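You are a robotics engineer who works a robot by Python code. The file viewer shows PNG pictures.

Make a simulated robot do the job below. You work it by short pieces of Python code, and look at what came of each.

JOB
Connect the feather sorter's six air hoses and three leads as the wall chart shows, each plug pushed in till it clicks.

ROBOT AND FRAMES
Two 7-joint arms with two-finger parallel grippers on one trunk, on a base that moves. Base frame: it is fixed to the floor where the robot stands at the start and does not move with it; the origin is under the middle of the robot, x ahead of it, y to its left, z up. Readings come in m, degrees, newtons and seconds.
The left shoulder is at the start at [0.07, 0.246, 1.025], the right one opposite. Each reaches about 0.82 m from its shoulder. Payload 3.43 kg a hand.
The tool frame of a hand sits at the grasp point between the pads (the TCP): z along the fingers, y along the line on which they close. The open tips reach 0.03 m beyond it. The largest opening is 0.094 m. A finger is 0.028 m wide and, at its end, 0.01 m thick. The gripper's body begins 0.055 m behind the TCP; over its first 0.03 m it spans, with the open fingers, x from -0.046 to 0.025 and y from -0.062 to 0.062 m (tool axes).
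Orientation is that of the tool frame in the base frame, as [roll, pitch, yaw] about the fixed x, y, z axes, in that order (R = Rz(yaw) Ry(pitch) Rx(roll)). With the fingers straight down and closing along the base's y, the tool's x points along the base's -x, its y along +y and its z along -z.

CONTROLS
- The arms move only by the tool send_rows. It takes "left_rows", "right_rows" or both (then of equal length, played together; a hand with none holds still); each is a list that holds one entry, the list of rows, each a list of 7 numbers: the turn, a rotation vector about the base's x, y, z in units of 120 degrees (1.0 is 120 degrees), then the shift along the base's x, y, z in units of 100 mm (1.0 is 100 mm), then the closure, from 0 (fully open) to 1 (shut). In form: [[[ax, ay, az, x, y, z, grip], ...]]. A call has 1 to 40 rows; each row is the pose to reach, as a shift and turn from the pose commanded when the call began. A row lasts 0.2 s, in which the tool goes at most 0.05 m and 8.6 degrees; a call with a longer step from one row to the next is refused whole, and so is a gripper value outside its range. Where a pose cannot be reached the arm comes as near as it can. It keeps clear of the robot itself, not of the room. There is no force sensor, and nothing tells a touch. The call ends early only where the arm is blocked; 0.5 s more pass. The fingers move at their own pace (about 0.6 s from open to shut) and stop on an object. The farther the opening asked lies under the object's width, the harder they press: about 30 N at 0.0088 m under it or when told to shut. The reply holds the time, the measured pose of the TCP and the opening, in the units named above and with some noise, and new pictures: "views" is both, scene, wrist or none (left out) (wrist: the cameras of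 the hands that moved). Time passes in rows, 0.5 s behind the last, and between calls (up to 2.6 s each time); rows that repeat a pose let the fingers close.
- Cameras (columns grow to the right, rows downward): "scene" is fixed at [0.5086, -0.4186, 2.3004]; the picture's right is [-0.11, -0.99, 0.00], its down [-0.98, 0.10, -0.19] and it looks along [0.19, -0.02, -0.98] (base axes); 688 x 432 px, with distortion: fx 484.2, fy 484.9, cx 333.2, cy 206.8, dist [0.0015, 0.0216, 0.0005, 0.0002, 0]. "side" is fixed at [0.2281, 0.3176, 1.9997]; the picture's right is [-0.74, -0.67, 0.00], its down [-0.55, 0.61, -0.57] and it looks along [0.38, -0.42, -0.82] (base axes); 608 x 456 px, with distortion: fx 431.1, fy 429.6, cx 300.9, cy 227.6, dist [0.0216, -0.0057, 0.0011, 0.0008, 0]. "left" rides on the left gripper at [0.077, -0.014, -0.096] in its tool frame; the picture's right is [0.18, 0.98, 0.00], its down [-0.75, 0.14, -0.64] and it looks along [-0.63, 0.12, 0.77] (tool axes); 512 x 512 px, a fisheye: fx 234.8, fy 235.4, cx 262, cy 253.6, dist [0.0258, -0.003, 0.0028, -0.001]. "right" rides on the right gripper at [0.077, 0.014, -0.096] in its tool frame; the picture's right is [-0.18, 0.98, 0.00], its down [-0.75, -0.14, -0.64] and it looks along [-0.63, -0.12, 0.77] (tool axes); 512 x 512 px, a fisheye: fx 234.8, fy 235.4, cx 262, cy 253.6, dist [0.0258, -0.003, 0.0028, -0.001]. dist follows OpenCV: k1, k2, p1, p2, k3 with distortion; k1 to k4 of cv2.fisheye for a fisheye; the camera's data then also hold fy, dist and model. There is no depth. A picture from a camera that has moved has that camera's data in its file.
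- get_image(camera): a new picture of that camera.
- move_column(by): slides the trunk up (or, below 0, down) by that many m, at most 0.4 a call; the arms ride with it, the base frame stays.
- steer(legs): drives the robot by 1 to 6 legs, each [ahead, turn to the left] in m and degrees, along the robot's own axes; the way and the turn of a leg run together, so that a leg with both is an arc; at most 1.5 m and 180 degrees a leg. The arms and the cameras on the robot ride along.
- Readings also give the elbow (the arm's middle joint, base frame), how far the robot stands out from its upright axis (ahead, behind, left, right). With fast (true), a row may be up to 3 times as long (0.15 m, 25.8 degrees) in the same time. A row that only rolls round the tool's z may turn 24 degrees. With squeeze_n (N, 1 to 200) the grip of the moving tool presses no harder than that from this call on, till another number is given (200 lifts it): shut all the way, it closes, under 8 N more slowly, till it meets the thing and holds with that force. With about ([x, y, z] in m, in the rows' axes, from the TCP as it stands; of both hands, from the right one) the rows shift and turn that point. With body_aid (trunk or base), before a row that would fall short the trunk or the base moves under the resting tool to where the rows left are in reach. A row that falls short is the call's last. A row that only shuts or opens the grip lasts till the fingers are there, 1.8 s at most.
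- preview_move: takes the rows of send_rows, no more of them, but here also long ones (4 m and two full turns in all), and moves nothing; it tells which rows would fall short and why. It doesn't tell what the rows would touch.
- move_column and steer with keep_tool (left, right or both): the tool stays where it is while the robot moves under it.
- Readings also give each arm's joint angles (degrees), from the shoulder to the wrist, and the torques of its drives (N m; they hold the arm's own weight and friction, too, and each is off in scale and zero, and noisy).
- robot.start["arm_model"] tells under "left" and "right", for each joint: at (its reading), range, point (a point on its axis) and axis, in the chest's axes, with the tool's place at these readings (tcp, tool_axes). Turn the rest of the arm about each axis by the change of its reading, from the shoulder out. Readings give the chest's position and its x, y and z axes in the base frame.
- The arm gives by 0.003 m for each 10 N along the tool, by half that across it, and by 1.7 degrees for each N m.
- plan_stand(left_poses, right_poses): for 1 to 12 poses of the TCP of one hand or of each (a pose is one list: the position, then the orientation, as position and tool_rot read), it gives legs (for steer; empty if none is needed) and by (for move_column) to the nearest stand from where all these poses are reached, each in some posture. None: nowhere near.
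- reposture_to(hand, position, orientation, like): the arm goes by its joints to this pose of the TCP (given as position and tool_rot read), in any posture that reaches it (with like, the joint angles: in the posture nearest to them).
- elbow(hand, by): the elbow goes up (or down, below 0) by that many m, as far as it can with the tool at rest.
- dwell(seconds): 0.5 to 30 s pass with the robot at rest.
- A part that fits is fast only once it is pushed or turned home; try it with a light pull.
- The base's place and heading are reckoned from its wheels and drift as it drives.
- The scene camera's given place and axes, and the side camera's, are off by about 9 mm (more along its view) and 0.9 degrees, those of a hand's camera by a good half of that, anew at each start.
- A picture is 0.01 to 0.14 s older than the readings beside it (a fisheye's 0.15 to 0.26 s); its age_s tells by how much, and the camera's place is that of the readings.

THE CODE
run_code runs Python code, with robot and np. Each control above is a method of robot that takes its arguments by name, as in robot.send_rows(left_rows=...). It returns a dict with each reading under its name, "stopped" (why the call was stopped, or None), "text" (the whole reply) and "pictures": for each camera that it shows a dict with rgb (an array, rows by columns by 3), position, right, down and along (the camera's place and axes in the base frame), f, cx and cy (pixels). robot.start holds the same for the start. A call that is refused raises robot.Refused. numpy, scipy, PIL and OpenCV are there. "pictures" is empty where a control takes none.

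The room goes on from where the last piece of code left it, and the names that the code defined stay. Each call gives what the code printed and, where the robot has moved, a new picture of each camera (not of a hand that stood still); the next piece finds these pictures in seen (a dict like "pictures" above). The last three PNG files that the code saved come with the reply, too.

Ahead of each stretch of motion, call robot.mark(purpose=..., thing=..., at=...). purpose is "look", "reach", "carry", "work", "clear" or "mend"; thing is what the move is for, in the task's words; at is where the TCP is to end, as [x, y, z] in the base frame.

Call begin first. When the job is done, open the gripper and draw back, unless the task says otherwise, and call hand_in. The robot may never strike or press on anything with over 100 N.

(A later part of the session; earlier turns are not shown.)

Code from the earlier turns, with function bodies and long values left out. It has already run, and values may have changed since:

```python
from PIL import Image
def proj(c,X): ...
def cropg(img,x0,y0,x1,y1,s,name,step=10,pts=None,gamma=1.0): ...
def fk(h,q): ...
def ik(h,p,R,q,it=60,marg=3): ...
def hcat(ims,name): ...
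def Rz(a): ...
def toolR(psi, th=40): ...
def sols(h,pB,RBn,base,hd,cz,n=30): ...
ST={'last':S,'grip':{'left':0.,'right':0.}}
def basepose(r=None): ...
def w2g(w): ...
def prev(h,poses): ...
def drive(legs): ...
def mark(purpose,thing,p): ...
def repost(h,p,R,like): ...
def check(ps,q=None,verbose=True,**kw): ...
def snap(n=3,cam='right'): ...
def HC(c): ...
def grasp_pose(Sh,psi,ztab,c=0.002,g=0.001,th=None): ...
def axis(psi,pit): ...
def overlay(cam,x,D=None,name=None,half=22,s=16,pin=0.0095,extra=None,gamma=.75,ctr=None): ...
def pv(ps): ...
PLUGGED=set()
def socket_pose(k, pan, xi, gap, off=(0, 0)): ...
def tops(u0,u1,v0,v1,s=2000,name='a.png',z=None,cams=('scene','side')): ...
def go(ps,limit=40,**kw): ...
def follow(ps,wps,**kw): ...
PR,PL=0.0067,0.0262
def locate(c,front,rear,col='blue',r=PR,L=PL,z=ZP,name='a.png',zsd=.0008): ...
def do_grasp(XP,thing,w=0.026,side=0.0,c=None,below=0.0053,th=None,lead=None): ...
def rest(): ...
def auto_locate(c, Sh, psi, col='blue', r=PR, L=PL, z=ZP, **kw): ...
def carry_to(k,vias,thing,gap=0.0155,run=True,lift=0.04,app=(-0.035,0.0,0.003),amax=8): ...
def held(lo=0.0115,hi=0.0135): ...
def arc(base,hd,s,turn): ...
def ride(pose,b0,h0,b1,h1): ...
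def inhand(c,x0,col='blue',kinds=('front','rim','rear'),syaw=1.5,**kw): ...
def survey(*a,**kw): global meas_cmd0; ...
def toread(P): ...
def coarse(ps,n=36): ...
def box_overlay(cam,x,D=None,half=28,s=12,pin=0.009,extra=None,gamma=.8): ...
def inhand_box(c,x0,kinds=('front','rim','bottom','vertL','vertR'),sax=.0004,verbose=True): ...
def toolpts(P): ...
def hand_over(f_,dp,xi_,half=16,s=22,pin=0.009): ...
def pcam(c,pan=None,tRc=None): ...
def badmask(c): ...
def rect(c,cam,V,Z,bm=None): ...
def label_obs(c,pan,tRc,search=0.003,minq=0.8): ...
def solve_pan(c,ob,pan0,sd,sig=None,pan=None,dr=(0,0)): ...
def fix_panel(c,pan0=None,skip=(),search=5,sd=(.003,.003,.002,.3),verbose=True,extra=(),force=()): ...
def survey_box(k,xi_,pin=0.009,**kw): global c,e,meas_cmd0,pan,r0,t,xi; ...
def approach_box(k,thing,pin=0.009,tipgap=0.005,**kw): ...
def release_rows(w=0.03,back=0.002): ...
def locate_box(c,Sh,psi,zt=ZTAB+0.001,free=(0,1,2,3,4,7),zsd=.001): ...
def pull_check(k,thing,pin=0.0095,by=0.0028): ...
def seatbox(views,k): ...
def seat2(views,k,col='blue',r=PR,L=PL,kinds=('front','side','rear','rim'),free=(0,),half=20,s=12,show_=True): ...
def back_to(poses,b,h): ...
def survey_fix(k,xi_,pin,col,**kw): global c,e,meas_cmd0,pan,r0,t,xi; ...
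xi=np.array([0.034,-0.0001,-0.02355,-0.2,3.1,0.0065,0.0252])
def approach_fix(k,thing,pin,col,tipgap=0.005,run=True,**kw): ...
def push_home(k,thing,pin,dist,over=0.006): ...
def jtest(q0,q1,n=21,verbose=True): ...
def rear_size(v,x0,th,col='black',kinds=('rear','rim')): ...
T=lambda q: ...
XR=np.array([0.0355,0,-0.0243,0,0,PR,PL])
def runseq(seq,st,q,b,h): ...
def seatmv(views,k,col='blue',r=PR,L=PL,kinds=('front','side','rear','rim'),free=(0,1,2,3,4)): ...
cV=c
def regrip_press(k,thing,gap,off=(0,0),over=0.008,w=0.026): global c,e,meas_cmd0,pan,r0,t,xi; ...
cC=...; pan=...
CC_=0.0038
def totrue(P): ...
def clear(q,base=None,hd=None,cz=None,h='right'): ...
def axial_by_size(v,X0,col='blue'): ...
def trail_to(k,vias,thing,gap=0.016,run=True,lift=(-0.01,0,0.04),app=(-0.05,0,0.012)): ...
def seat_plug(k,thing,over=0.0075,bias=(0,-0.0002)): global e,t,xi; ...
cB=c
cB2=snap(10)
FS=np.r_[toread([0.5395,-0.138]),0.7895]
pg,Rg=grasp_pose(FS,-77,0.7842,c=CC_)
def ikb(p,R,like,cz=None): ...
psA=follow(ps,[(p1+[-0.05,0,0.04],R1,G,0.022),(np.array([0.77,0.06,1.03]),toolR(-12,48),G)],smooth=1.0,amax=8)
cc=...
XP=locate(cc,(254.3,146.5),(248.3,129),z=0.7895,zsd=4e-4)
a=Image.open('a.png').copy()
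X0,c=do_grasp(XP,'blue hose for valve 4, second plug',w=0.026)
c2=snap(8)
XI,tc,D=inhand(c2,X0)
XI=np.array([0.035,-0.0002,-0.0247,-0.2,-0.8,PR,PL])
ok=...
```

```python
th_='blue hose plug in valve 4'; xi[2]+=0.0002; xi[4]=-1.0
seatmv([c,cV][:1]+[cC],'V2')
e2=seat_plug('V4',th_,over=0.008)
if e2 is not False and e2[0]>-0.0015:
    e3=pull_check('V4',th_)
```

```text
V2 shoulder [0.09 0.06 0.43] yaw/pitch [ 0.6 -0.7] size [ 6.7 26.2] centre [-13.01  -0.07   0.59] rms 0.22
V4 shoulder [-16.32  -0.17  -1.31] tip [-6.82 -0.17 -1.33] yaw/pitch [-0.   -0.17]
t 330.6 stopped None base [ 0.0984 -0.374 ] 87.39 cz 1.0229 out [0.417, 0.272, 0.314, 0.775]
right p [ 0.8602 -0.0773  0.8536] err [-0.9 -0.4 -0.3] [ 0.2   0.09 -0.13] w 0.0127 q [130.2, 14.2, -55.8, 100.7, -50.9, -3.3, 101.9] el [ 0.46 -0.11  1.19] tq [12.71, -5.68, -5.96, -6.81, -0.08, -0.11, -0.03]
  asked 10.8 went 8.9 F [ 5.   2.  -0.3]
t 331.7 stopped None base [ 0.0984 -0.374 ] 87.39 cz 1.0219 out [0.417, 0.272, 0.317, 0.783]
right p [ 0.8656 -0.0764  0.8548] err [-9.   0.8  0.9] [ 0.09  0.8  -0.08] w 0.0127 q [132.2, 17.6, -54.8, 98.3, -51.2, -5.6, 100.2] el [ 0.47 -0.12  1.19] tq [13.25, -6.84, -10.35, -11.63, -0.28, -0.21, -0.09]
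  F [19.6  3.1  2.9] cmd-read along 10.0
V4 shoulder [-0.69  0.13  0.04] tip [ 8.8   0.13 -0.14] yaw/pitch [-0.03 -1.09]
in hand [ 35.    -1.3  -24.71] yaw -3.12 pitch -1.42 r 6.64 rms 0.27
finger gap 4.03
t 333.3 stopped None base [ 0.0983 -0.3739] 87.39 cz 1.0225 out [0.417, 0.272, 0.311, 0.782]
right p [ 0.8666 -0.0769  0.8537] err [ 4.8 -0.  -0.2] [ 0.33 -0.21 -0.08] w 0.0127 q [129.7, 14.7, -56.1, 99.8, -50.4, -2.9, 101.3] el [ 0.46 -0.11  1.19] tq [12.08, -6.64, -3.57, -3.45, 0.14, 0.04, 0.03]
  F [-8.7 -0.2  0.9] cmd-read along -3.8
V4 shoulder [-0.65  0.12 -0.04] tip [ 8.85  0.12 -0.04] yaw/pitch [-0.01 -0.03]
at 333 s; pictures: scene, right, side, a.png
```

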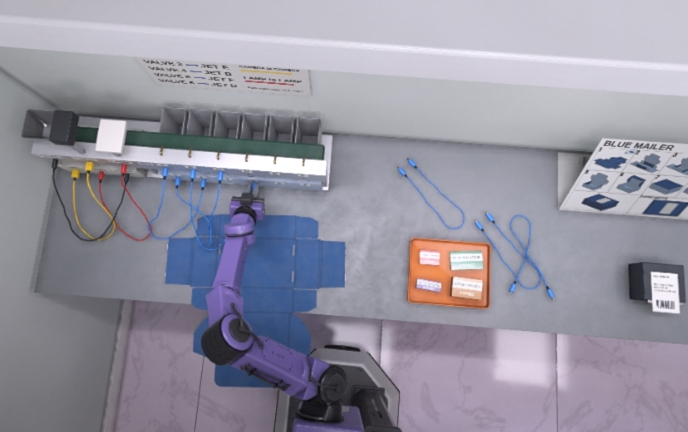

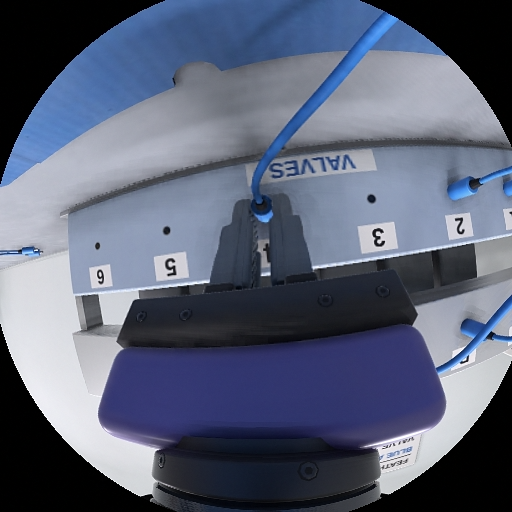

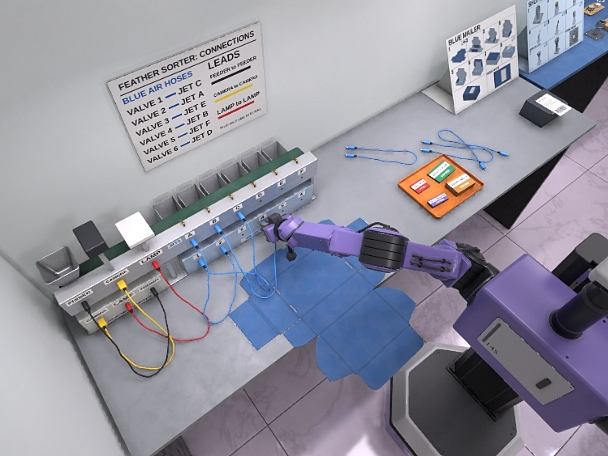

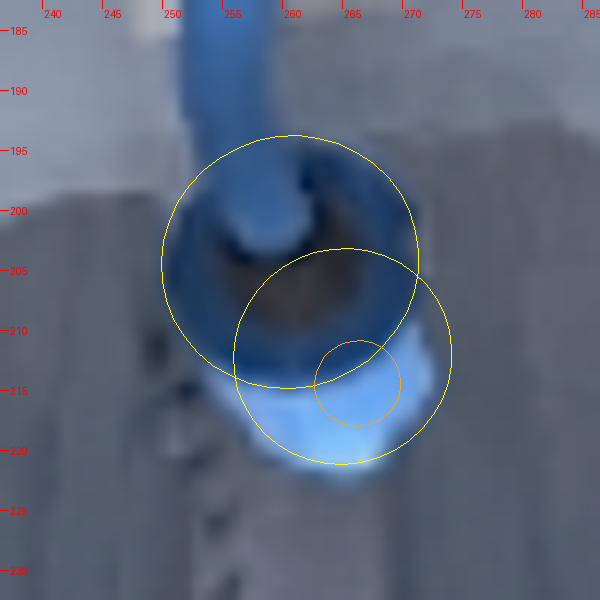

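```python
PLUGGED.add('V4'); PAN=pan.copy(); G=w2g(0.028); b0,h0=basepose()
H3S=np.r_[toread([0.9935,-0.514]),0.7865]; pg,Rg=grasp_pose(H3S,42,0.7812,c=CC_); print(H3S,pg)
pD,RD=socket_pose('D',PAN,XR,0.0); p6,R6=socket_pose('V6',PAN,XR,0.0); pf,Rf=grasp_pose([0.695,-0.335],-68,0.784,c=CC_)
ps=release_rows(w=0.028); p1,R1=ps[-1][:2]
psA=follow(ps,[(p1+[-0.05,0,0.04],R1,G,0.022),(np.array([0.79,-0.11,0.98]),toolR(5,48),G)],smooth=1.0,amax=8); rs=check(psA); qa=rs[-1][0]
for back in(0.19,0.23):
    b1,h1=arc(b0,h0,-back,0); st=ride(psA[-1][:2],b0,h0,b1,h1); print('BASE',b1,st[0])
    seq={'pick':[(np.array([0.85,-0.52,0.98]),toolR(35,48),G),(pg+[0,0,0.05],Rg,G),(pg,Rg,G)],
     'D':[(pg+[-0.005,-0.005,0.04],Rg,1),(np.array([0.85,-0.53,1.05]),toolR(42,48),1),(np.array([0.64,-0.41,1.19]),toolR(55,52),1),(np.array([0.59,-0.05,1.19]),toolR(50,50),1),(np.array([0.70,-0.07,1.05]),toolR(15,48),1),(pD+[-0.07,0,0.012],RD,1),(pD,RD,1)],
     'free':[(pD+[-0.05,0,0.04],RD,G),(np.array([0.76,-0.17,1.0]),toolR(-30,48),G),(pf+[0,0,.09],Rf,G),(pf,Rf,G)],
     'V6':[(pf+[0,0,0.04],Rf,1),(np.array([0.72,-0.27,0.88]),toolR(-35,48),1),(p6+[-0.07,0,0.005],R6,1),(p6,R6,1)]}
    allp=runseq(seq,st,qa,b1,h1)
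    prev('right',coarse(psA,4)+back_to(coarse(allp[0],9)+coarse(allp[1],14)+coarse(allp[2],7)+coarse(allp[3],6),b1,h1))
```

```text
[ 0.9843 -0.5322  0.7865] [ 0.9579 -0.5559  0.8127]
sim ok True end q [166.   4. -58. 119. -56. -15.  88.] el [ 0.39 -0.23  1.3 ] clear 0.051 ('hand', 'sorter')
BASE [ 0.0897 -0.5637] [ 0.7814 -0.2998  0.98  ]
pick sim ok True end q [ 167.   64. -107.   72. -103.   68.   49.] el [ 0.61 -0.5   1.12] clear 0.022 ('hand', 'bench')
    min [ 161.    2. -108.   72. -110.  -10.   49.] max [167.  64. -61. 123. -57.  68. 110.]
D sim ok False end q [  65.   25. -144.   64.  -82.  103.  169.] el [ 0.49 -0.27  0.94] clear 0.041 ('hand', 'bench')
    min [  64.  -20. -144.   64. -142.   69.   49.] max [ 167.   62. -108.  123.  -82.  130.  169.]
free sim ok False end q [  33.    2. -133.  103. -154.  161.  169.] el [ 0.38 -0.33  0.79] clear -0.022 ('upper', 'mailer')
    min [  33.    2. -144.   66. -160.  104.  169.] max [  67.   22. -133.  103.  -86.  161.  169.]
V6 sim ok False end q [  35.   17. -126.   94.  -68.   96.  169.] el [ 0.45 -0.34  0.81] clear -0.017 ('upper', 'mailer')
    min [  19.    2. -144.   94. -156.   96.  163.] max [  35.   20. -126.  110.  -68.  161.  169.]
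preview 40 every row is in reach
BASE [ 0.0879 -0.6037] [ 0.7795 -0.3398  0.98  ]
pick sim ok True end q [ 167.   61. -100.   75. -103.   60.   51.] el [ 0.61 -0.54  1.14] clear 0.022 ('hand', 'bench')
    min [ 163.    3. -101.   75. -108.   -9.   51.] max [167.  61. -61. 122. -57.  61. 108.]
D sim ok False end q [  69.   24. -144.   59.  -82.  100.  169.] el [ 0.48 -0.3   0.95] clear 0.041 ('hand', 'bench')
    min [  68.  -20. -144.   59. -137.   61.   52.] max [ 167.   58. -101.  122.  -82.  127.  169.]
free sim ok False end q [  38.    2. -134.   97. -156.  161.  169.] el [ 0.38 -0.35  0.81] clear 0.006 ('upper', 'mailer')
    min [  38.    2. -144.   61. -161.  102.  169.] max [  71.   22. -134.   97.  -85.  161.  169.]
V6 sim ok False end q [  63.    5. -108.   86.  -86.   69.  169.] el [ 0.4  -0.29  0.9 ] clear 0.007 ('upper', 'bench')
    min [  28.   -5. -144.   86. -158.   69.  168.] max [  63.   18. -108.  103.  -86.  161.  169.]
preview 40 every row is in reach
at 333 s; pictures: scene, side
```

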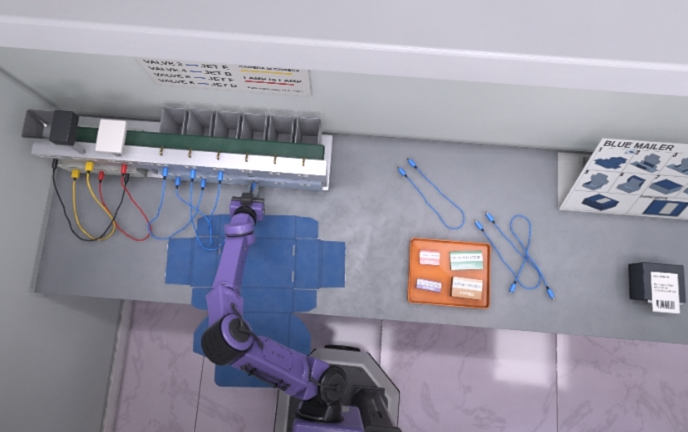

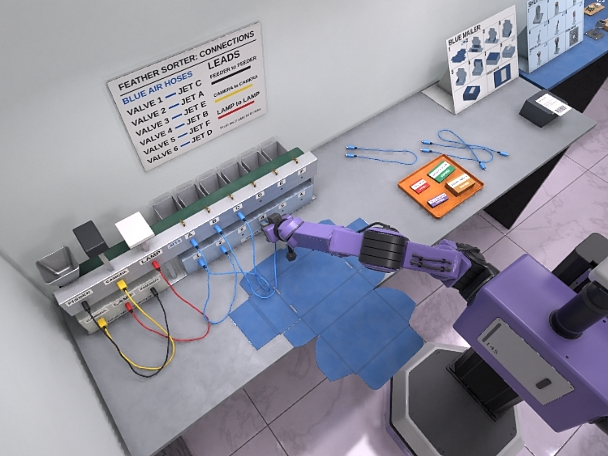

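```python
def jtest(q0,q1,n=21,verbose=True,base=None,hd=None):
    if base is None: base,hd=basepose()
    o_=np.r_[base,ST['last']['chest position'][2]]; Rb=Rz(hd); P=[];cl=[]
    for s_ in np.linspace(0,1,n):
        q=np.array(q0)*(1-s_)+np.array(q1)*s_; p,R,pts,_=fk('right',np.radians(q)); P.append(Rb@p+o_); cl.append(clear(q,base,hd))
    P=np.array(P); d=P[-1]-P[0]; tt=np.clip((P-P[0])@d/(d@d),0,1); dev=np.linalg.norm(P-P[0]-tt[:,None]*d,axis=1).max()
    if verbose: print('  dev',dev.round(3),'sink',(min(P[0,2],P[-1,2])-P[:,2].min()).round(3),'clear',np.round(min(cl)[0],3),min(cl)[1:],'max',P.max(0).round(2))
    return dev,min(cl)
seq2={k:v for k,v in seq.items() if k!='pick'}; seq2={'down':[(pg,Rg,G)],**seq2}
for back in(0.23,0.30):
    b1,h1=arc(b0,h0,-back,0); print('BASE',b1)
    S=[s for s in sols('right',pg+[0,0,.052],Rg,b1,h1,1.0225,80) if s[0][5]<0 and s[0][2]<0]; S.sort(key=lambda s:s[0][0]); last=-99
    for q_,el,mg in S:
        if q_[0]-last>12: last=q_[0]; print(q_.round(),el.round(2),round(mg),end=''); jtest(qa,q_,base=b1,hd=h1)
```

```text
BASE [ 0.0879 -0.6037]
[-63.  39. -88.  77. -77. -69.  -7.] [ 0.53 -0.74  0.93] 3  dev 0.124 sink 0.0 clear -0.055 ('fore', 'tray') max [ 0.96 -0.34  1.  ]
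[  -1.   46.  -77.   77. -114. -112.  -11.] [ 0.56 -0.57  0.84] 50  dev 0.084 sink 0.0 clear -0.048 ('upper', 'tray') max [ 0.96 -0.34  0.98]
[  12.   48.  -76.   77. -123. -116.  -16.] [ 0.57 -0.53  0.85] 41  dev 0.085 sink 0.0 clear -0.024 ('wrist', 'tray') max [ 0.96 -0.34  0.98]
[  29.   51.  -76.   77. -136. -119.  -24.] [ 0.58 -0.49  0.88] 28  dev 0.089 sink 0.0 clear -0.009 ('wrist', 'tray') max [ 0.97 -0.34  0.98]
[  56.   55.  -78.   77. -160. -116.  -40.] [ 0.6  -0.44  0.94] 4  dev 0.105 sink 0.0 clear 0.016 ('wrist', 'tray') max [ 0.98 -0.34  0.99]
[100.  58. -87.  77. 161. -99. -66.] [ 0.6  -0.43  1.04] 3  dev 0.162 sink 0.091 clear 0.014 ('hand', 'tray') max [ 0.96 -0.34  0.98]
[115.  58. -91.  77. 149. -92. -73.] [ 0.6  -0.44  1.08] 15  dev 0.139 sink 0.071 clear 0.024 ('hand', 'tray') max [ 0.96 -0.34  0.98]
[ 156.   56. -100.   77.  115.  -69.  -88.] [ 0.6  -0.51  1.15] 14  dev 0.067 sink 0.017 clear 0.051 ('hand', 'tray') max [ 0.96 -0.34  0.98]
BASE [ 0.0847 -0.6736]
[-46.  44. -92.  79. -92. -76.   3.] [ 0.55 -0.76  0.89] 20  dev 0.175 sink 0.0 clear -0.049 ('fore', 'tray') max [ 0.96 -0.41  1.04]
[ -12.   44.  -89.   79. -109.  -98.   -2.] [ 0.55 -0.67  0.84] 54  dev 0.148 sink 0.0 clear -0.048 ('upper', 'tray') max [ 0.96 -0.41  1.03]
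[  10.   44.  -87.   79. -122. -108.   -9.] [ 0.56 -0.59  0.84] 42  dev 0.138 sink 0.0 clear -0.049 ('upper', 'tray') max [ 0.96 -0.41  1.02]
[  23.   45.  -86.   79. -132. -112.  -15.] [ 0.56 -0.56  0.85] 32  dev 0.134 sink 0.0 clear -0.036 ('upper', 'tray') max [ 0.96 -0.41  1.02]
[  55.   47.  -85.   79. -159. -111.  -35.] [ 0.57 -0.48  0.92] 5  dev 0.131 sink 0.0 clear 0.032 ('wrist', 'tray') max [ 0.97 -0.41  1.02]
[113.  50. -86.  79. 146. -84. -73.] [ 0.58 -0.48  1.08] 18  dev 0.131 sink 0.062 clear 0.021 ('hand', 'tray') max [ 0.96 -0.41  0.98]
[129.  51. -87.  79. 132. -74. -80.] [ 0.58 -0.5   1.12] 32  dev 0.105 sink 0.042 clear 0.034 ('hand', 'tray') max [ 0.96 -0.41  0.98]
[152.  51. -89.  79. 111. -59. -89.] [ 0.58 -0.55  1.16] 18  dev 0.063 sink 0.014 clear 0.05 ('hand', 'tray') max [ 0.96 -0.41  0.98]
[167.  51. -91.  79.  97. -49. -92.] [ 0.58 -0.59  1.18] 3  dev 0.037 sink 0.001 clear 0.054 ('hand', 'tray') max [ 0.96 -0.41  0.98]
at 333 s; pictures: none, as the robot has not moved
```

```python
b1,h1=arc(b0,h0,-0.22,0)
q_,ok=ik('right',(pg+[0,0,.052]-np.r_[b1,1.0225])@Rz(h1),Rz(h1).T@Rg,np.radians([150,56,-99,77,120,-72,-86])); qh=np.degrees(q_); print(qh.round(),ok); jtest(qa,qh,base=b1,hd=h1)
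_=runseq(seq2,(pg+[0,0,.052],Rg),qh,b1,h1)
```

```text
[ 151.   57. -101.   76.  121.  -74.  -86.] True
  dev 0.077 sink 0.024 clear 0.05 ('hand', 'tray') max [ 0.96 -0.33  0.98]
down sim ok True end q [150.  63. -96.  74. 122. -70. -92.] el [ 0.61 -0.5   1.12] clear 0.022 ('hand', 'bench')
    min [150.  60. -99.  74. 122. -72. -92.] max [151.  63. -96.  75. 122. -70. -89.]
D sim ok True end q [  81.   22. -132.   39.  127.  -84.   62.] el [ 0.48 -0.28  1.  ] clear 0.041 ('hand', 'bench')
    min [  75.  -20. -136.   39.  105. -128.  -91.] max [151.  61. -98. 122. 152. -72.  62.]
free sim ok True end q [  59.  -12. -110.   93.  111. -115.  114.] el [ 0.32 -0.28  0.88] clear 0.025 ('hand', 'bench')
    min [  59.  -12. -131.   45.  108. -119.   61.] max [  81.   19. -110.   95.  127.  -86.  114.]
V6 sim ok True end q [  49.   10. -119.   88.  150.  -82.   36.] el [ 0.42 -0.32  0.85] clear 0.0 ('upper', 'mailer')
    min [  48.  -11. -124.   88.  110. -116.   36.] max [  60.   10. -112.  104.  150.  -82.  112.]
at 333 s; pictures: none, as the robot has not moved
```

```python
if prev('right',psA):
    mark('clear','blue hose plug in valve 4',psA[-1][0]); go(psA,quiet=True)
    mark('reach','blue hose for valve 6 to jet D, first plug',pg); drive([[-0.19,0]])
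    qh,ok=ikb(pg+[0,0,0.052],Rg,[153,58,-101,75,118,-73,-86]); print(qh.round(),ok); dev,cl=jtest(ST['last']['right_joint angles'],qh)
    if ok and cl[0]>0.03:
        repost('right',pg+[0,0,0.052],Rg,qh); rest(); cc=snap(8)
        cropg(cc['rgb'],60,0,460,280,3,'b.png',20); XP=auto_locate(cc,H3S,42,z=0.7865)
```

```text
preview 10 every row is in reach
t 337.7 stopped None base [ 0.0914 -0.573 ] 87.19 cz 1.0232 out [0.416, 0.272, 0.313, 0.709]
right p [ 0.7792 -0.3029  0.981 ] err [0. 0. 0.] [0. 0. 0.] w 0.0276 q [166.3, 3.9, -56.2, 119.0, -56.7, -16.8, 89.6] el [ 0.39 -0.43  1.3 ] tq [7.63, -6.85, -1.23, -7.57, -0.17, 0.23, -0.02]
[ 155.   58. -104.   75.  120.  -75.  -87.] True
  dev 0.075 sink 0.022 clear 0.051 ('hand', 'tray') max [ 0.96 -0.3   0.98]
t 341.5 stopped None base [ 0.0915 -0.5729] 87.19 cz 1.0241 out [0.417, 0.272, 0.314, 0.905]
right p [ 0.9586 -0.556   0.8646] err [ 0.6 -0.1 -0.1] [ 0.02 -0.12  0.02] w 0.0276 q [158.7, 58.3, -105.7, 75.1, 117.2, -73.2, -87.8] el [ 0.6  -0.49  1.14] tq [-0.05, -15.54, -4.04, -5.95, 0.73, 0.19, -0.05]
plug [ 0.9823 -0.5345  0.7859 43.8625 -0.0093  0.0067  0.0262] rms 0.16 | free size [44.6562  2.7618  0.0067  0.0247]
at 342 s; pictures: scene, right, left, side, b.png, a.png
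```

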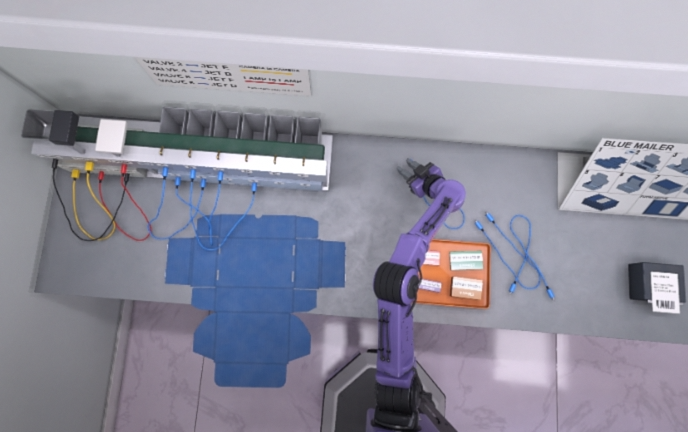

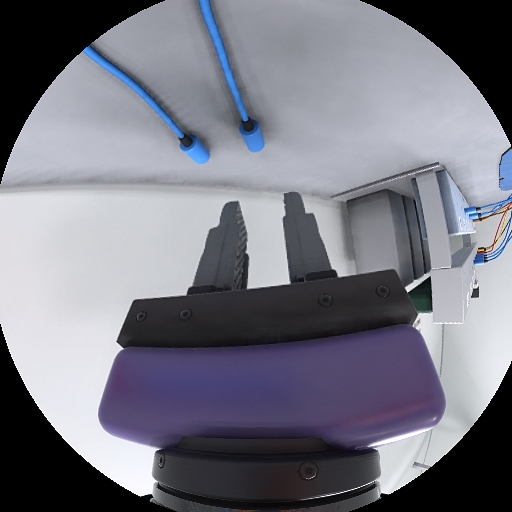

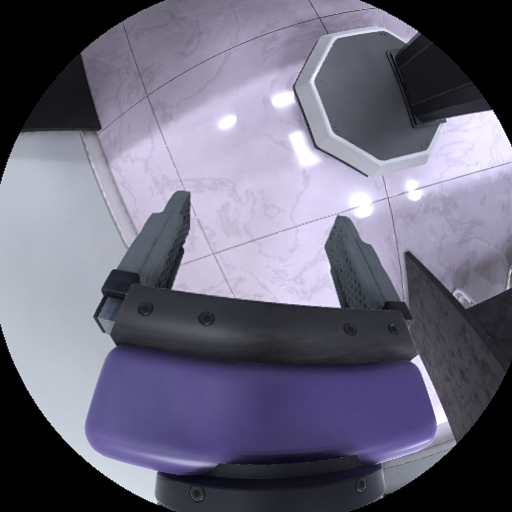

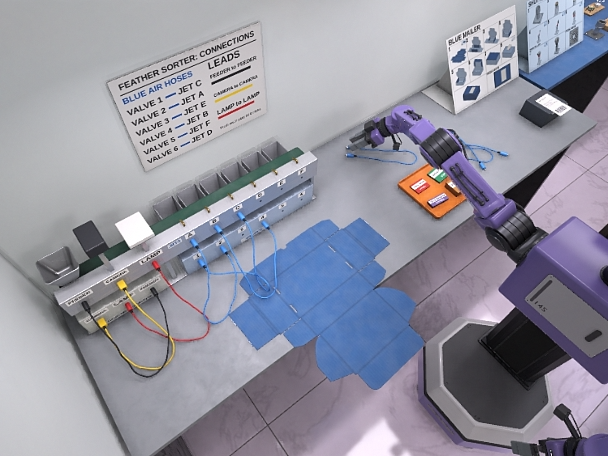

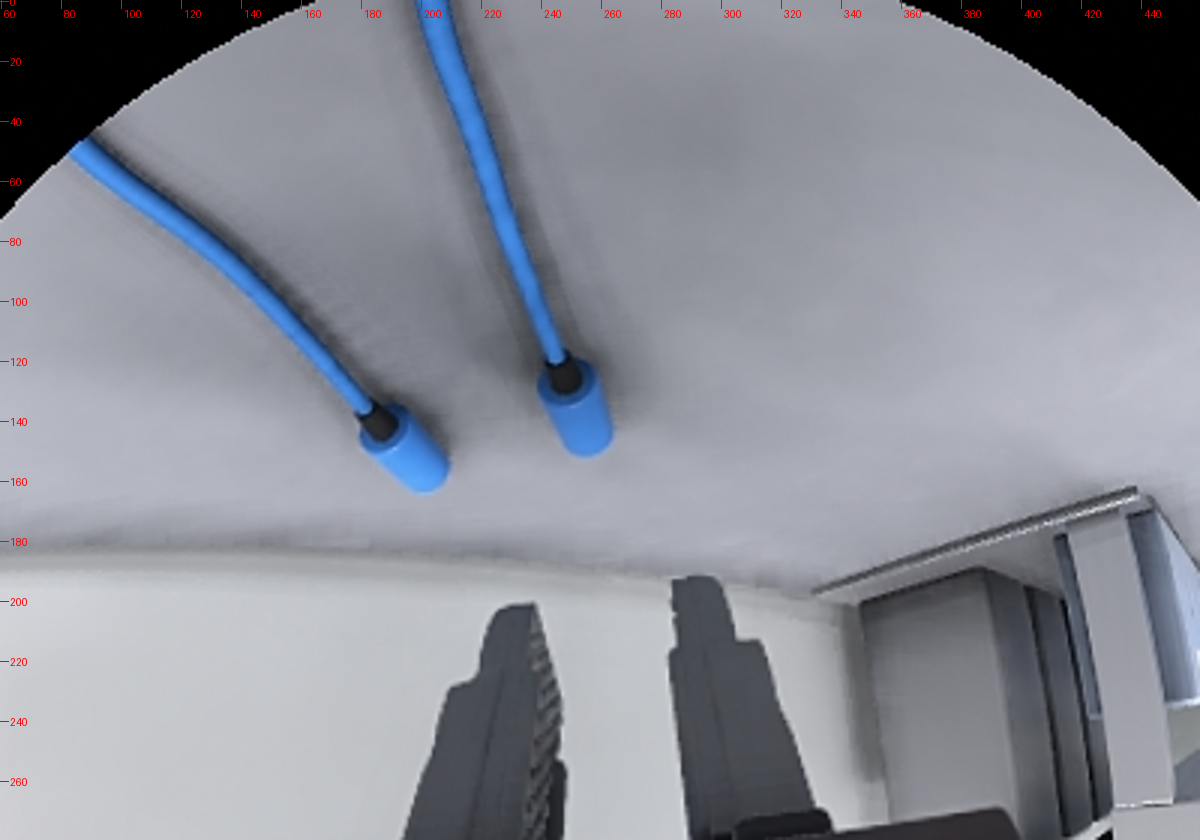

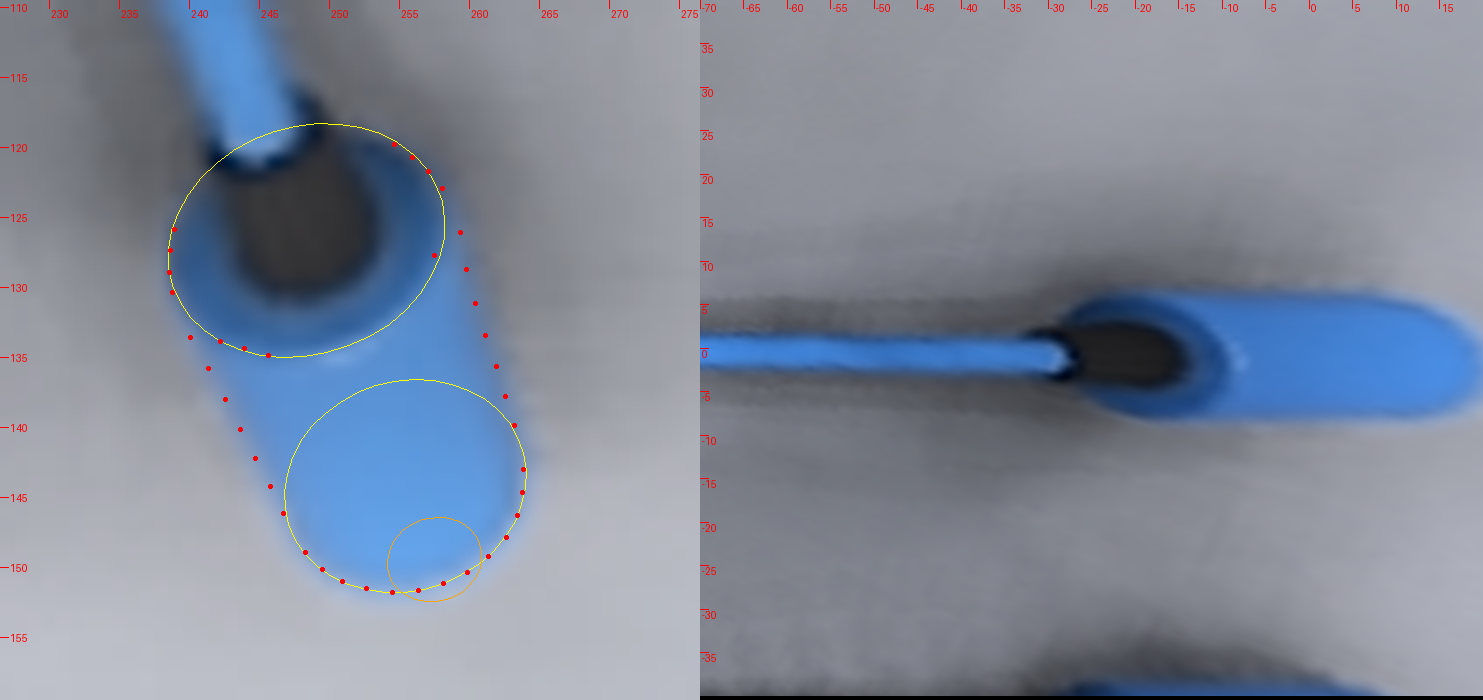

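```python
XP=auto_locate(cc,H3S,44,z=0.7863,zsd=2e-4)
X0,c=do_grasp(XP,'blue hose for valve 6 to jet D, first plug',w=0.026)
print(held()); c2=snap(8); XI,tc,D=inhand(c2,X0); axial_by_size(c2,XI); overlay(tc,XI,D[0],'a.png',half=25,s=14)
XI[1]=-0.0002; XI[3]=-0.2
vD=[([0.85,-0.53,1.05],44,48),([0.65,-0.41,1.19],55,52),([0.59,-0.05,1.19],50,50),([0.70,-0.07,1.05],15,48)]
trail_to('D',vD,'x',gap=0.02,run=False,lift=(-0.005,-0.005,0.04))
```

```text
plug [ 0.9819 -0.5347  0.7862 44.1784  0.46    0.0067  0.0262] rms 0.19 | free size [44.6813  2.7809  0.0067  0.0246]
sim ok True end q [ 159.   65. -104.   72.  119.  -72.  -94.] el [ 0.62 -0.5   1.12] clear 0.021 ('hand', 'bench')
t 343.8 stopped None base [ 0.0915 -0.5729] 87.19 cz 1.0233 out [0.417, 0.272, 0.313, 0.897]
right p [ 0.9571 -0.5596  0.8113] err [ 1.1 -0.  -0.3] [ 0.07 -0.07 -0.19] w 0.0125 q [150.5, 65.9, -100.6, 71.8, 125.1, -76.4, -91.2] el [ 0.62 -0.49  1.1 ] tq [-0.07, -14.15, -5.07, -5.58, 0.57, 0.06, 0.04]
expected in hand [ 35.    0.6 -25.2]
True
in hand [ 35.05  -0.91 -25.31] yaw -1.85 pitch -0.6 r 6.62 rms 0.29
rear r [6.63]
sim ok True end q [  78.   21. -131.   48.  131.  -84.   57.] el [ 0.48 -0.26  0.99] clear 0.033 ('hand', 'bench')
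    min [  73.  -20. -138.   48.  108. -128.  -91.] max [ 151.   64. -101.  122.  153.  -77.   57.]
36 elbow min z 0.96
preview 37 every row is in reach
at 344 s; pictures: scene, right, side, a.png
```

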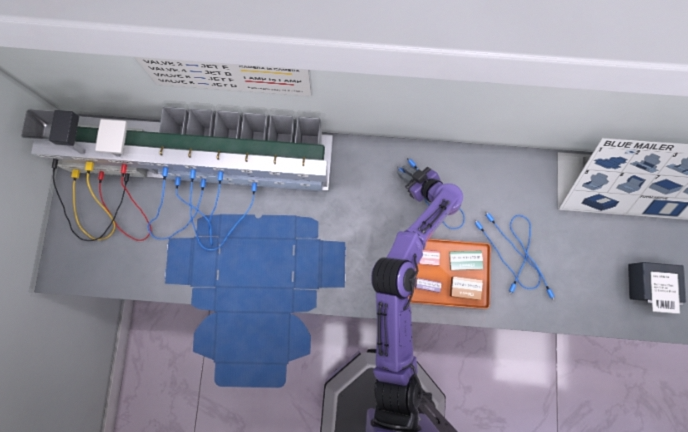

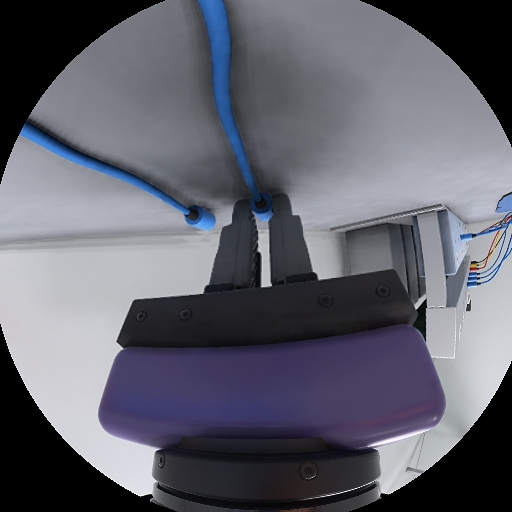

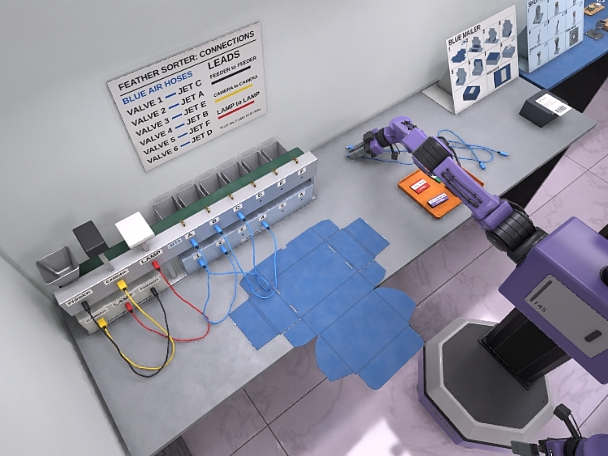

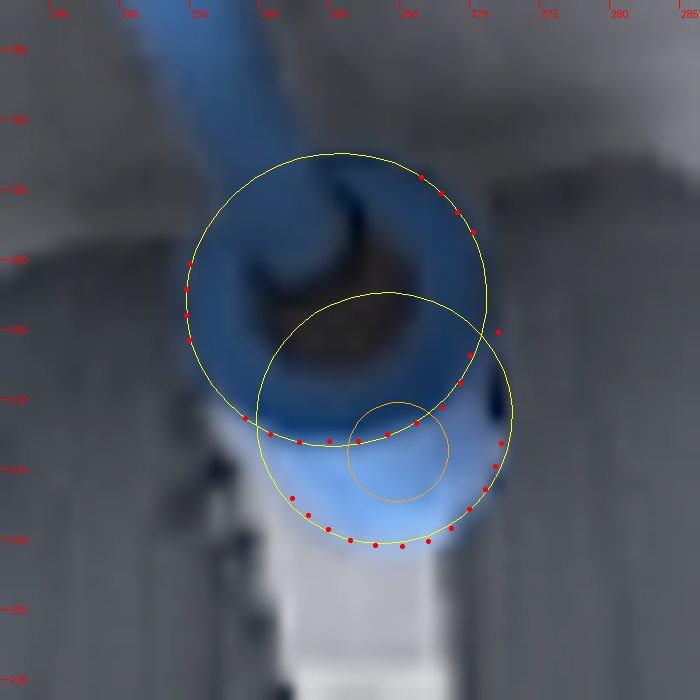

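```python
X0[0]=0.0353
ok=trail_to('D',vD,'blue hose, first plug to jet D',gap=0.021,lift=(-0.005,-0.005,0.04))
if ok:
    survey('D',X0,search=13,sd=(.006,.006,.002,.5)); cD=c
    seatmv([cD,cB,cB2],'C'); seat2([cD],'C',kinds=('front',)); seat2([cD],'B',kinds=('front',)); seat2([cD],'A',kinds=('front',)); seat2([cD],'V4',kinds=('front',))
```

```text
sim ok True end q [  78.   21. -131.   48.  131.  -84.   57.] el [ 0.48 -0.26  0.99] clear 0.033 ('hand', 'bench')
    min [  72.  -20. -138.   48.  108. -128.  -91.] max [ 151.   64. -101.  122.  153.  -77.   57.]
36 elbow min z 0.96
preview 37 every row is in reach
t 352.6 stopped None base [ 0.0915 -0.5729] 87.19 cz 1.0229 out [0.587, 0.272, 0.313, 0.762]
right p [ 0.8457 -0.0763  0.9687] err [-0.6  0.  -1. ] [-0.07 -0.09  0.04] w 0.0125 q [77.9, 11.9, -124.5, 57.8, 122.7, -82.6, 52.2] el [ 0.44 -0.24  0.98] tq [17.65, 1.97, -6.26, 4.73, -0.26, 0.46, -0.01]
pan [ 0.9094  0.1599  0.8284 -1.7686] dr [0.05 0.02] 15 rms 0.04 ['tV1', 'tA', 'tB', 'tV3', 'tC', 'tV4', 'tV5', 'tE', 'tV6', 'tF', 'V3', 'V5', 'E', 'V6', 'F']
in hand [ 35.3   -0.9  -25.56] yaw -1.99 pitch -0.68 r 6.66 rms 0.3
D shoulder [-20.73   1.32   0.16] tip [-11.24   1.06   0.16] yaw/pitch [-1.6  -0.01]
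C shoulder [-0.68  0.05  0.34] yaw/pitch [0.2 3.2] size [ 6.7 26.2] centre [-13.76   0.01  -0.39] rms 0.27
C ('front',) [-0.4  0.   0. ] [0. 0.] [ 6.7 26.2] rms 0.33
B ('front',) [-0.01  0.    0.  ] [0. 0.] [ 6.7 26.2] rms 0.34
A ('front',) [-0.22  0.    0.  ] [0. 0.] [ 6.7 26.2] rms 0.38
V4 ('front',) [0.19 0.   0.  ] [0. 0.] [ 6.7 26.2] rms 0.09
at 353 s; pictures: scene, right, side, a.png
```

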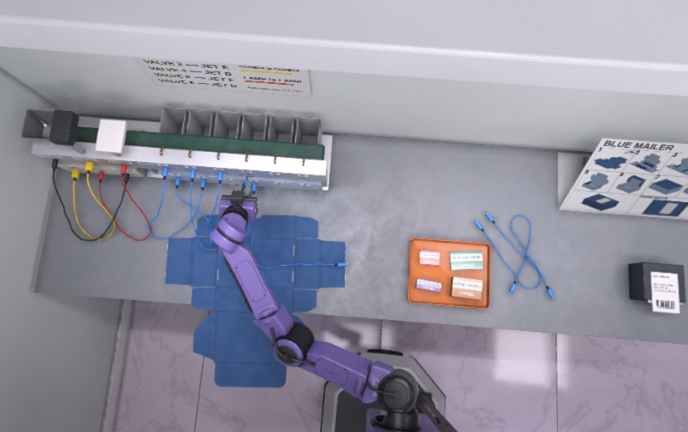

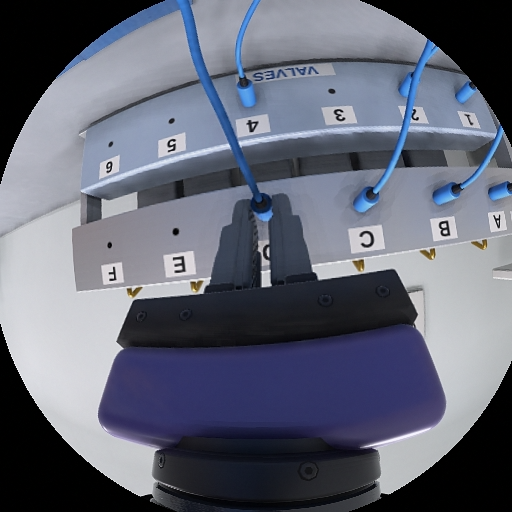

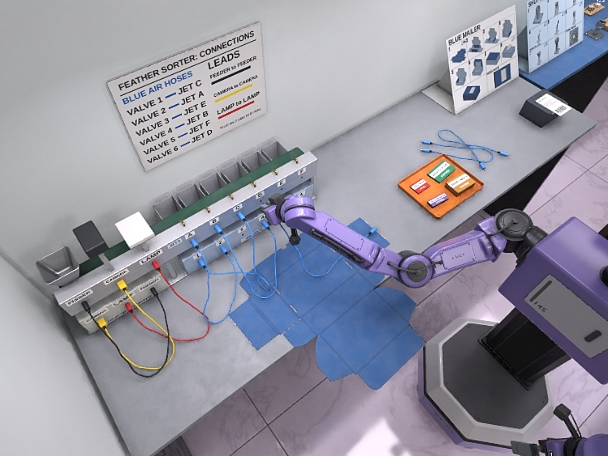

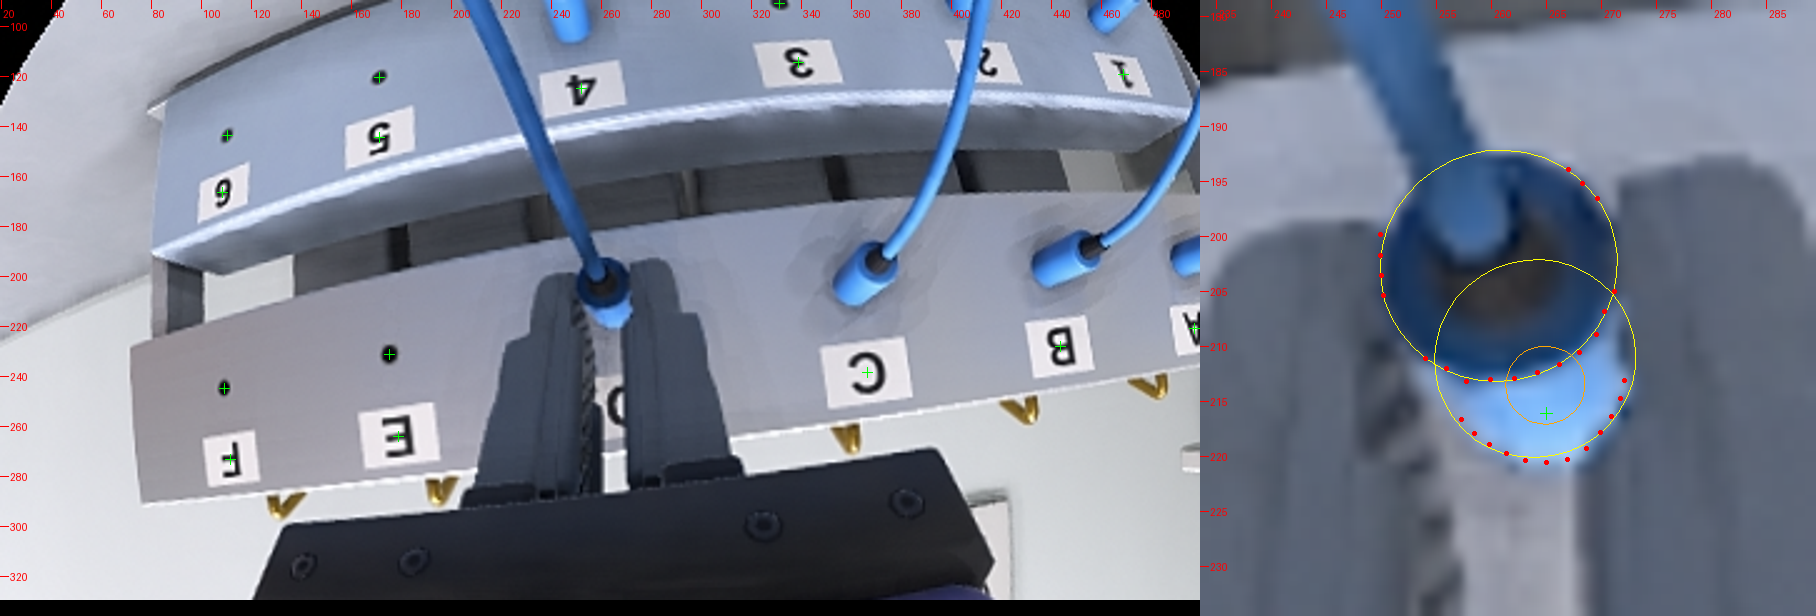

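```python
PAN=pan.copy(); th_='blue hose plug in jet D'; xi[2]+=0.0001
e2=seat_plug('D',th_,over=0.008)
if e2 is not False and e2[0]>-0.0015:
    e3=pull_check('D',th_); cD2=c
    tops(0.55,0.92,-0.45,0.0,1700,'b.png',z=0.789)
```

```text
D shoulder [-20.74   2.02   0.26] tip [-11.24   2.05   0.26] yaw/pitch [ 0.19 -0.01]
t 354.2 stopped None base [ 0.0915 -0.573 ] 87.19 cz 1.0229 out [0.585, 0.272, 0.313, 0.777]
right p [ 0.8596 -0.0784  0.9686] err [-1.9  0.5 -0.6] [-0.06  0.21  0.04] w 0.0119 q [79.3, 14.7, -123.9, 53.8, 122.0, -81.5, 52.6] el [ 0.45 -0.25  0.99] tq [18.32, 3.73, -6.34, 4.85, -0.35, 1.02, -0.01]
  asked 15.2 went 14.0 F [6.1 2.1 0.7]
t 355.5 stopped None base [ 0.0915 -0.573 ] 87.29 cz 1.0217 out [0.586, 0.272, 0.315, 0.784]
right p [ 0.8689 -0.0789  0.9711] err [-6.1  0.4  1.9] [-0.38  0.81 -0.03] w 0.0124 q [81.1, 17.2, -123.4, 49.5, 121.0, -81.4, 53.6] el [ 0.46 -0.25  1.  ] tq [19.63, 7.34, -7.31, 7.25, -1.01, 2.92, -0.07]
  F [15.4  3.5  4.8] cmd-read along 5.5
D shoulder [0.82 0.1  0.33] tip [10.32  0.12  0.16] yaw/pitch [ 0.09 -0.98]
in hand [ 35.3   -1.   -25.71] yaw -1.79 pitch -1.8 r 6.69 rms 0.26
finger gap 2.82
t 357.0 stopped None base [ 0.0915 -0.5729] 87.19 cz 1.0217 out [0.585, 0.272, 0.313, 0.784]
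right p [ 0.8682 -0.08    0.9693] err [ 1.5 -1.   0.1] [0.07 0.1  0.29] w 0.0123 q [80.0, 15.8, -123.3, 52.2, 121.0, -80.3, 52.4] el [ 0.46 -0.25  0.99] tq [16.97, 3.17, -5.57, 5.32, -0.57, 0.31, -0.05]
  F [ 0.9 -1.9 -1.3] cmd-read along -2.1
D shoulder [ 0.86 -0.08  0.28] tip [10.36 -0.05  0.26] yaw/pitch [ 0.23 -0.11]
at 357 s; pictures: scene, right, side, a.png, b.png
```

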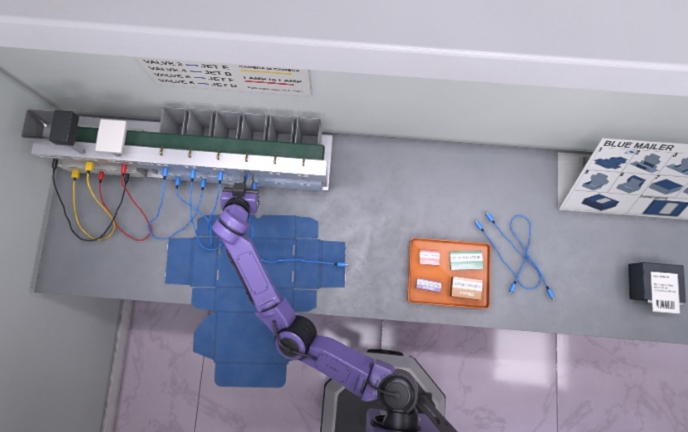

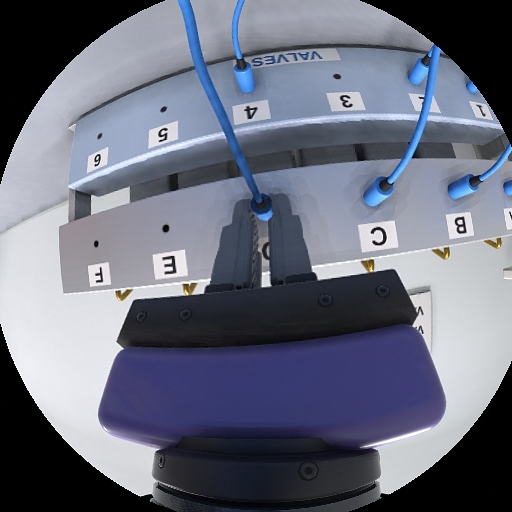

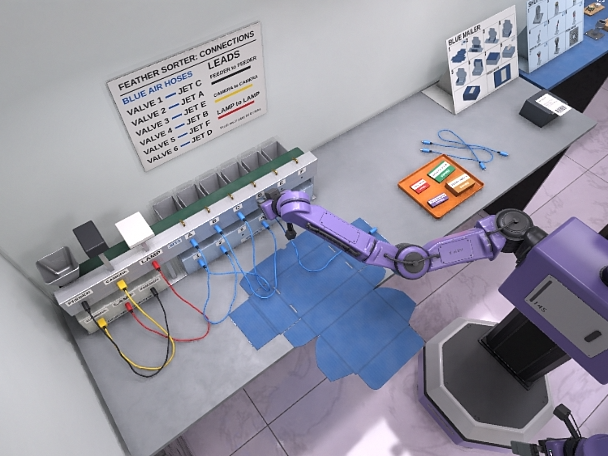

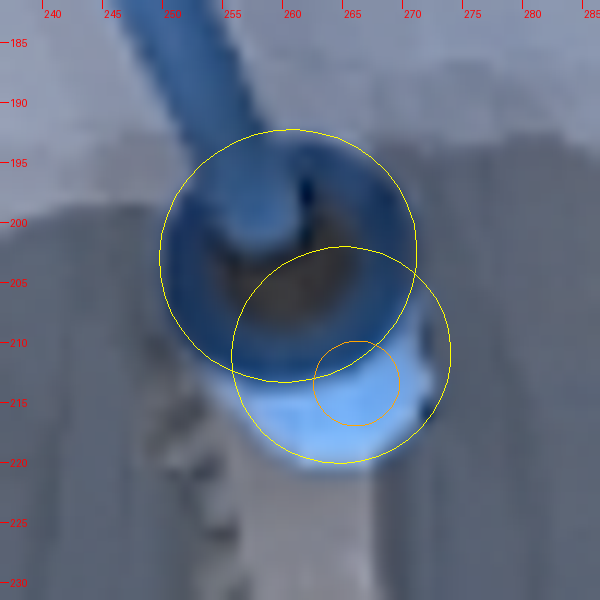

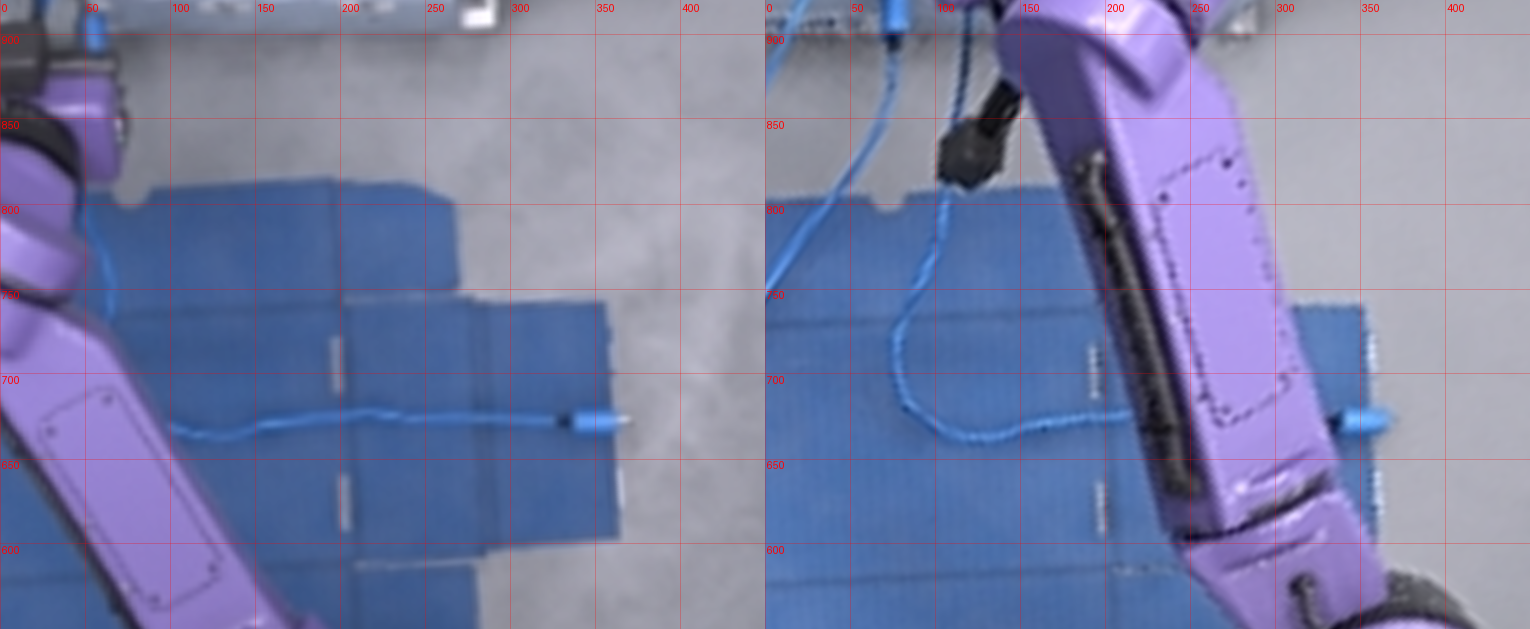

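```python
PLUGGED.add('D'); PAN=pan.copy()
FS=np.r_[toread([0.672,-0.362]),0.7893]; G=w2g(0.028); b0,h0=basepose()
pg,Rg=grasp_pose(FS,-91.5,0.784,c=CC_); p6,R6=socket_pose('V6',PAN,XR,0.0); print(FS,pg)
ps=release_rows(w=0.028); p1,R1=ps[-1][:2]
seq={'down':[(pg,Rg,G)],'V6':[(pg+[0,0,0.04],Rg,1),(np.array([0.69,-0.30,0.885]),toolR(-55,48),1),(np.array([0.74,-0.255,0.88]),toolR(-15,48),1),(p6+[-0.06,0,0.005],R6,1),(p6,R6,1)]}
psP=follow(ps,[(p1+[-0.05,0,0.04],R1,G,0.022),(np.array([0.75,-0.17,1.0]),toolR(-35,48),G),(pg+[0.01,0.03,0.11],toolR(-82,48),G),(pg+[0,0,0.052],Rg,G)],smooth=1.2,amax=8)
rs=check(psP); _=runseq(seq,psP[-1][:2],rs[-1][0],b0,h0)
psA=follow(ps,[(p1+[-0.05,0,0.04],R1,G,0.022),(np.array([0.77,-0.11,1.03]),toolR(-12,48),G)],smooth=1.0,amax=8); rs=check(psA); qa=rs[-1][0]
for like in([120,0,-45,105,40,-80,145],[100,-8,-65,105,65,-90,135]):
    qh,ok=ikb(pg+[0,0,0.052],Rg,like); print(qh.round(),ok,end=''); jtest(qa,qh)
    _=runseq(seq,(pg+[0,0,0.052],Rg),qh,b0,h0)
```

```text
[ 0.667  -0.3758  0.7893] [ 0.6679 -0.3404  0.8155]
sim ok True end q [  73.   -8. -101.   97.  100. -123.  127.] el [ 0.34 -0.24  0.94] clear 0.061 ('hand', 'sorter')
down sim ok True end q [  69.   -9.  -97.   96.  103. -119.  129.] el [ 0.34 -0.24  0.92] clear 0.025 ('hand', 'bench')
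    min [  69.   -9.  -99.   96.  101. -121.  128.] max [  71.   -9.  -97.   97.  103. -119.  129.]
V6 sim ok True end q [  54.    6. -112.   93.  145.  -77.   27.] el [ 0.41 -0.28  0.86] clear 0.013 ('upper', 'mailer')
    min [  53.  -16. -120.   93.  101. -121.   27.] max [ 70.   6. -99. 112. 145. -77. 128.]
sim ok True end q [  82.   -1. -126.   72.  114.  -96.   60.] el [ 0.38 -0.23  1.  ] clear 0.061 ('hand', 'sorter')
[122.   2. -57.  97.  34. -89. 147.] True  dev 0.08 sink 0.0 clear 0.077 ('hand', 'bench') max [ 0.79 -0.11  1.03]
down sim ok True end q [116.   4. -54.  96.  34. -84. 147.] el [ 0.4  -0.25  1.13] clear 0.025 ('hand', 'bench')
    min [116.   3. -55.  96.  34. -87. 147.] max [119.   4. -54.  97.  34. -84. 147.]
V6 sim ok True end q [128.  16. -54.  93. -20.  -9.  75.] el [ 0.45 -0.3   1.17] clear 0.044 ('hand', 'bench')
    min [118. -10. -56.  93. -20. -86.  75.] max [130.  16. -53. 112.  34.  -8. 147.]
[104.  -7. -73.  97.  58. -97. 133.] True  dev 0.049 sink 0.0 clear 0.077 ('hand', 'bench') max [ 0.78 -0.11  1.03]
down sim ok True end q [ 99.  -5. -69.  96.  60. -92. 134.] el [ 0.36 -0.23  1.06] clear 0.025 ('hand', 'bench')
    min [ 99.  -6. -71.  96.  59. -94. 133.] max [101.  -5. -69.  97.  60. -92. 134.]
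V6 sim ok True end q [122.  12. -58.  93.  31. -10.  30.] el [ 0.44 -0.28  1.16] clear 0.044 ('hand', 'bench')
    min [101. -20. -75.  93.  31. -94.  30.] max [123.  12. -58. 112.  60.  -8. 133.]
at 357 s; pictures: none, as the robot has not moved
```

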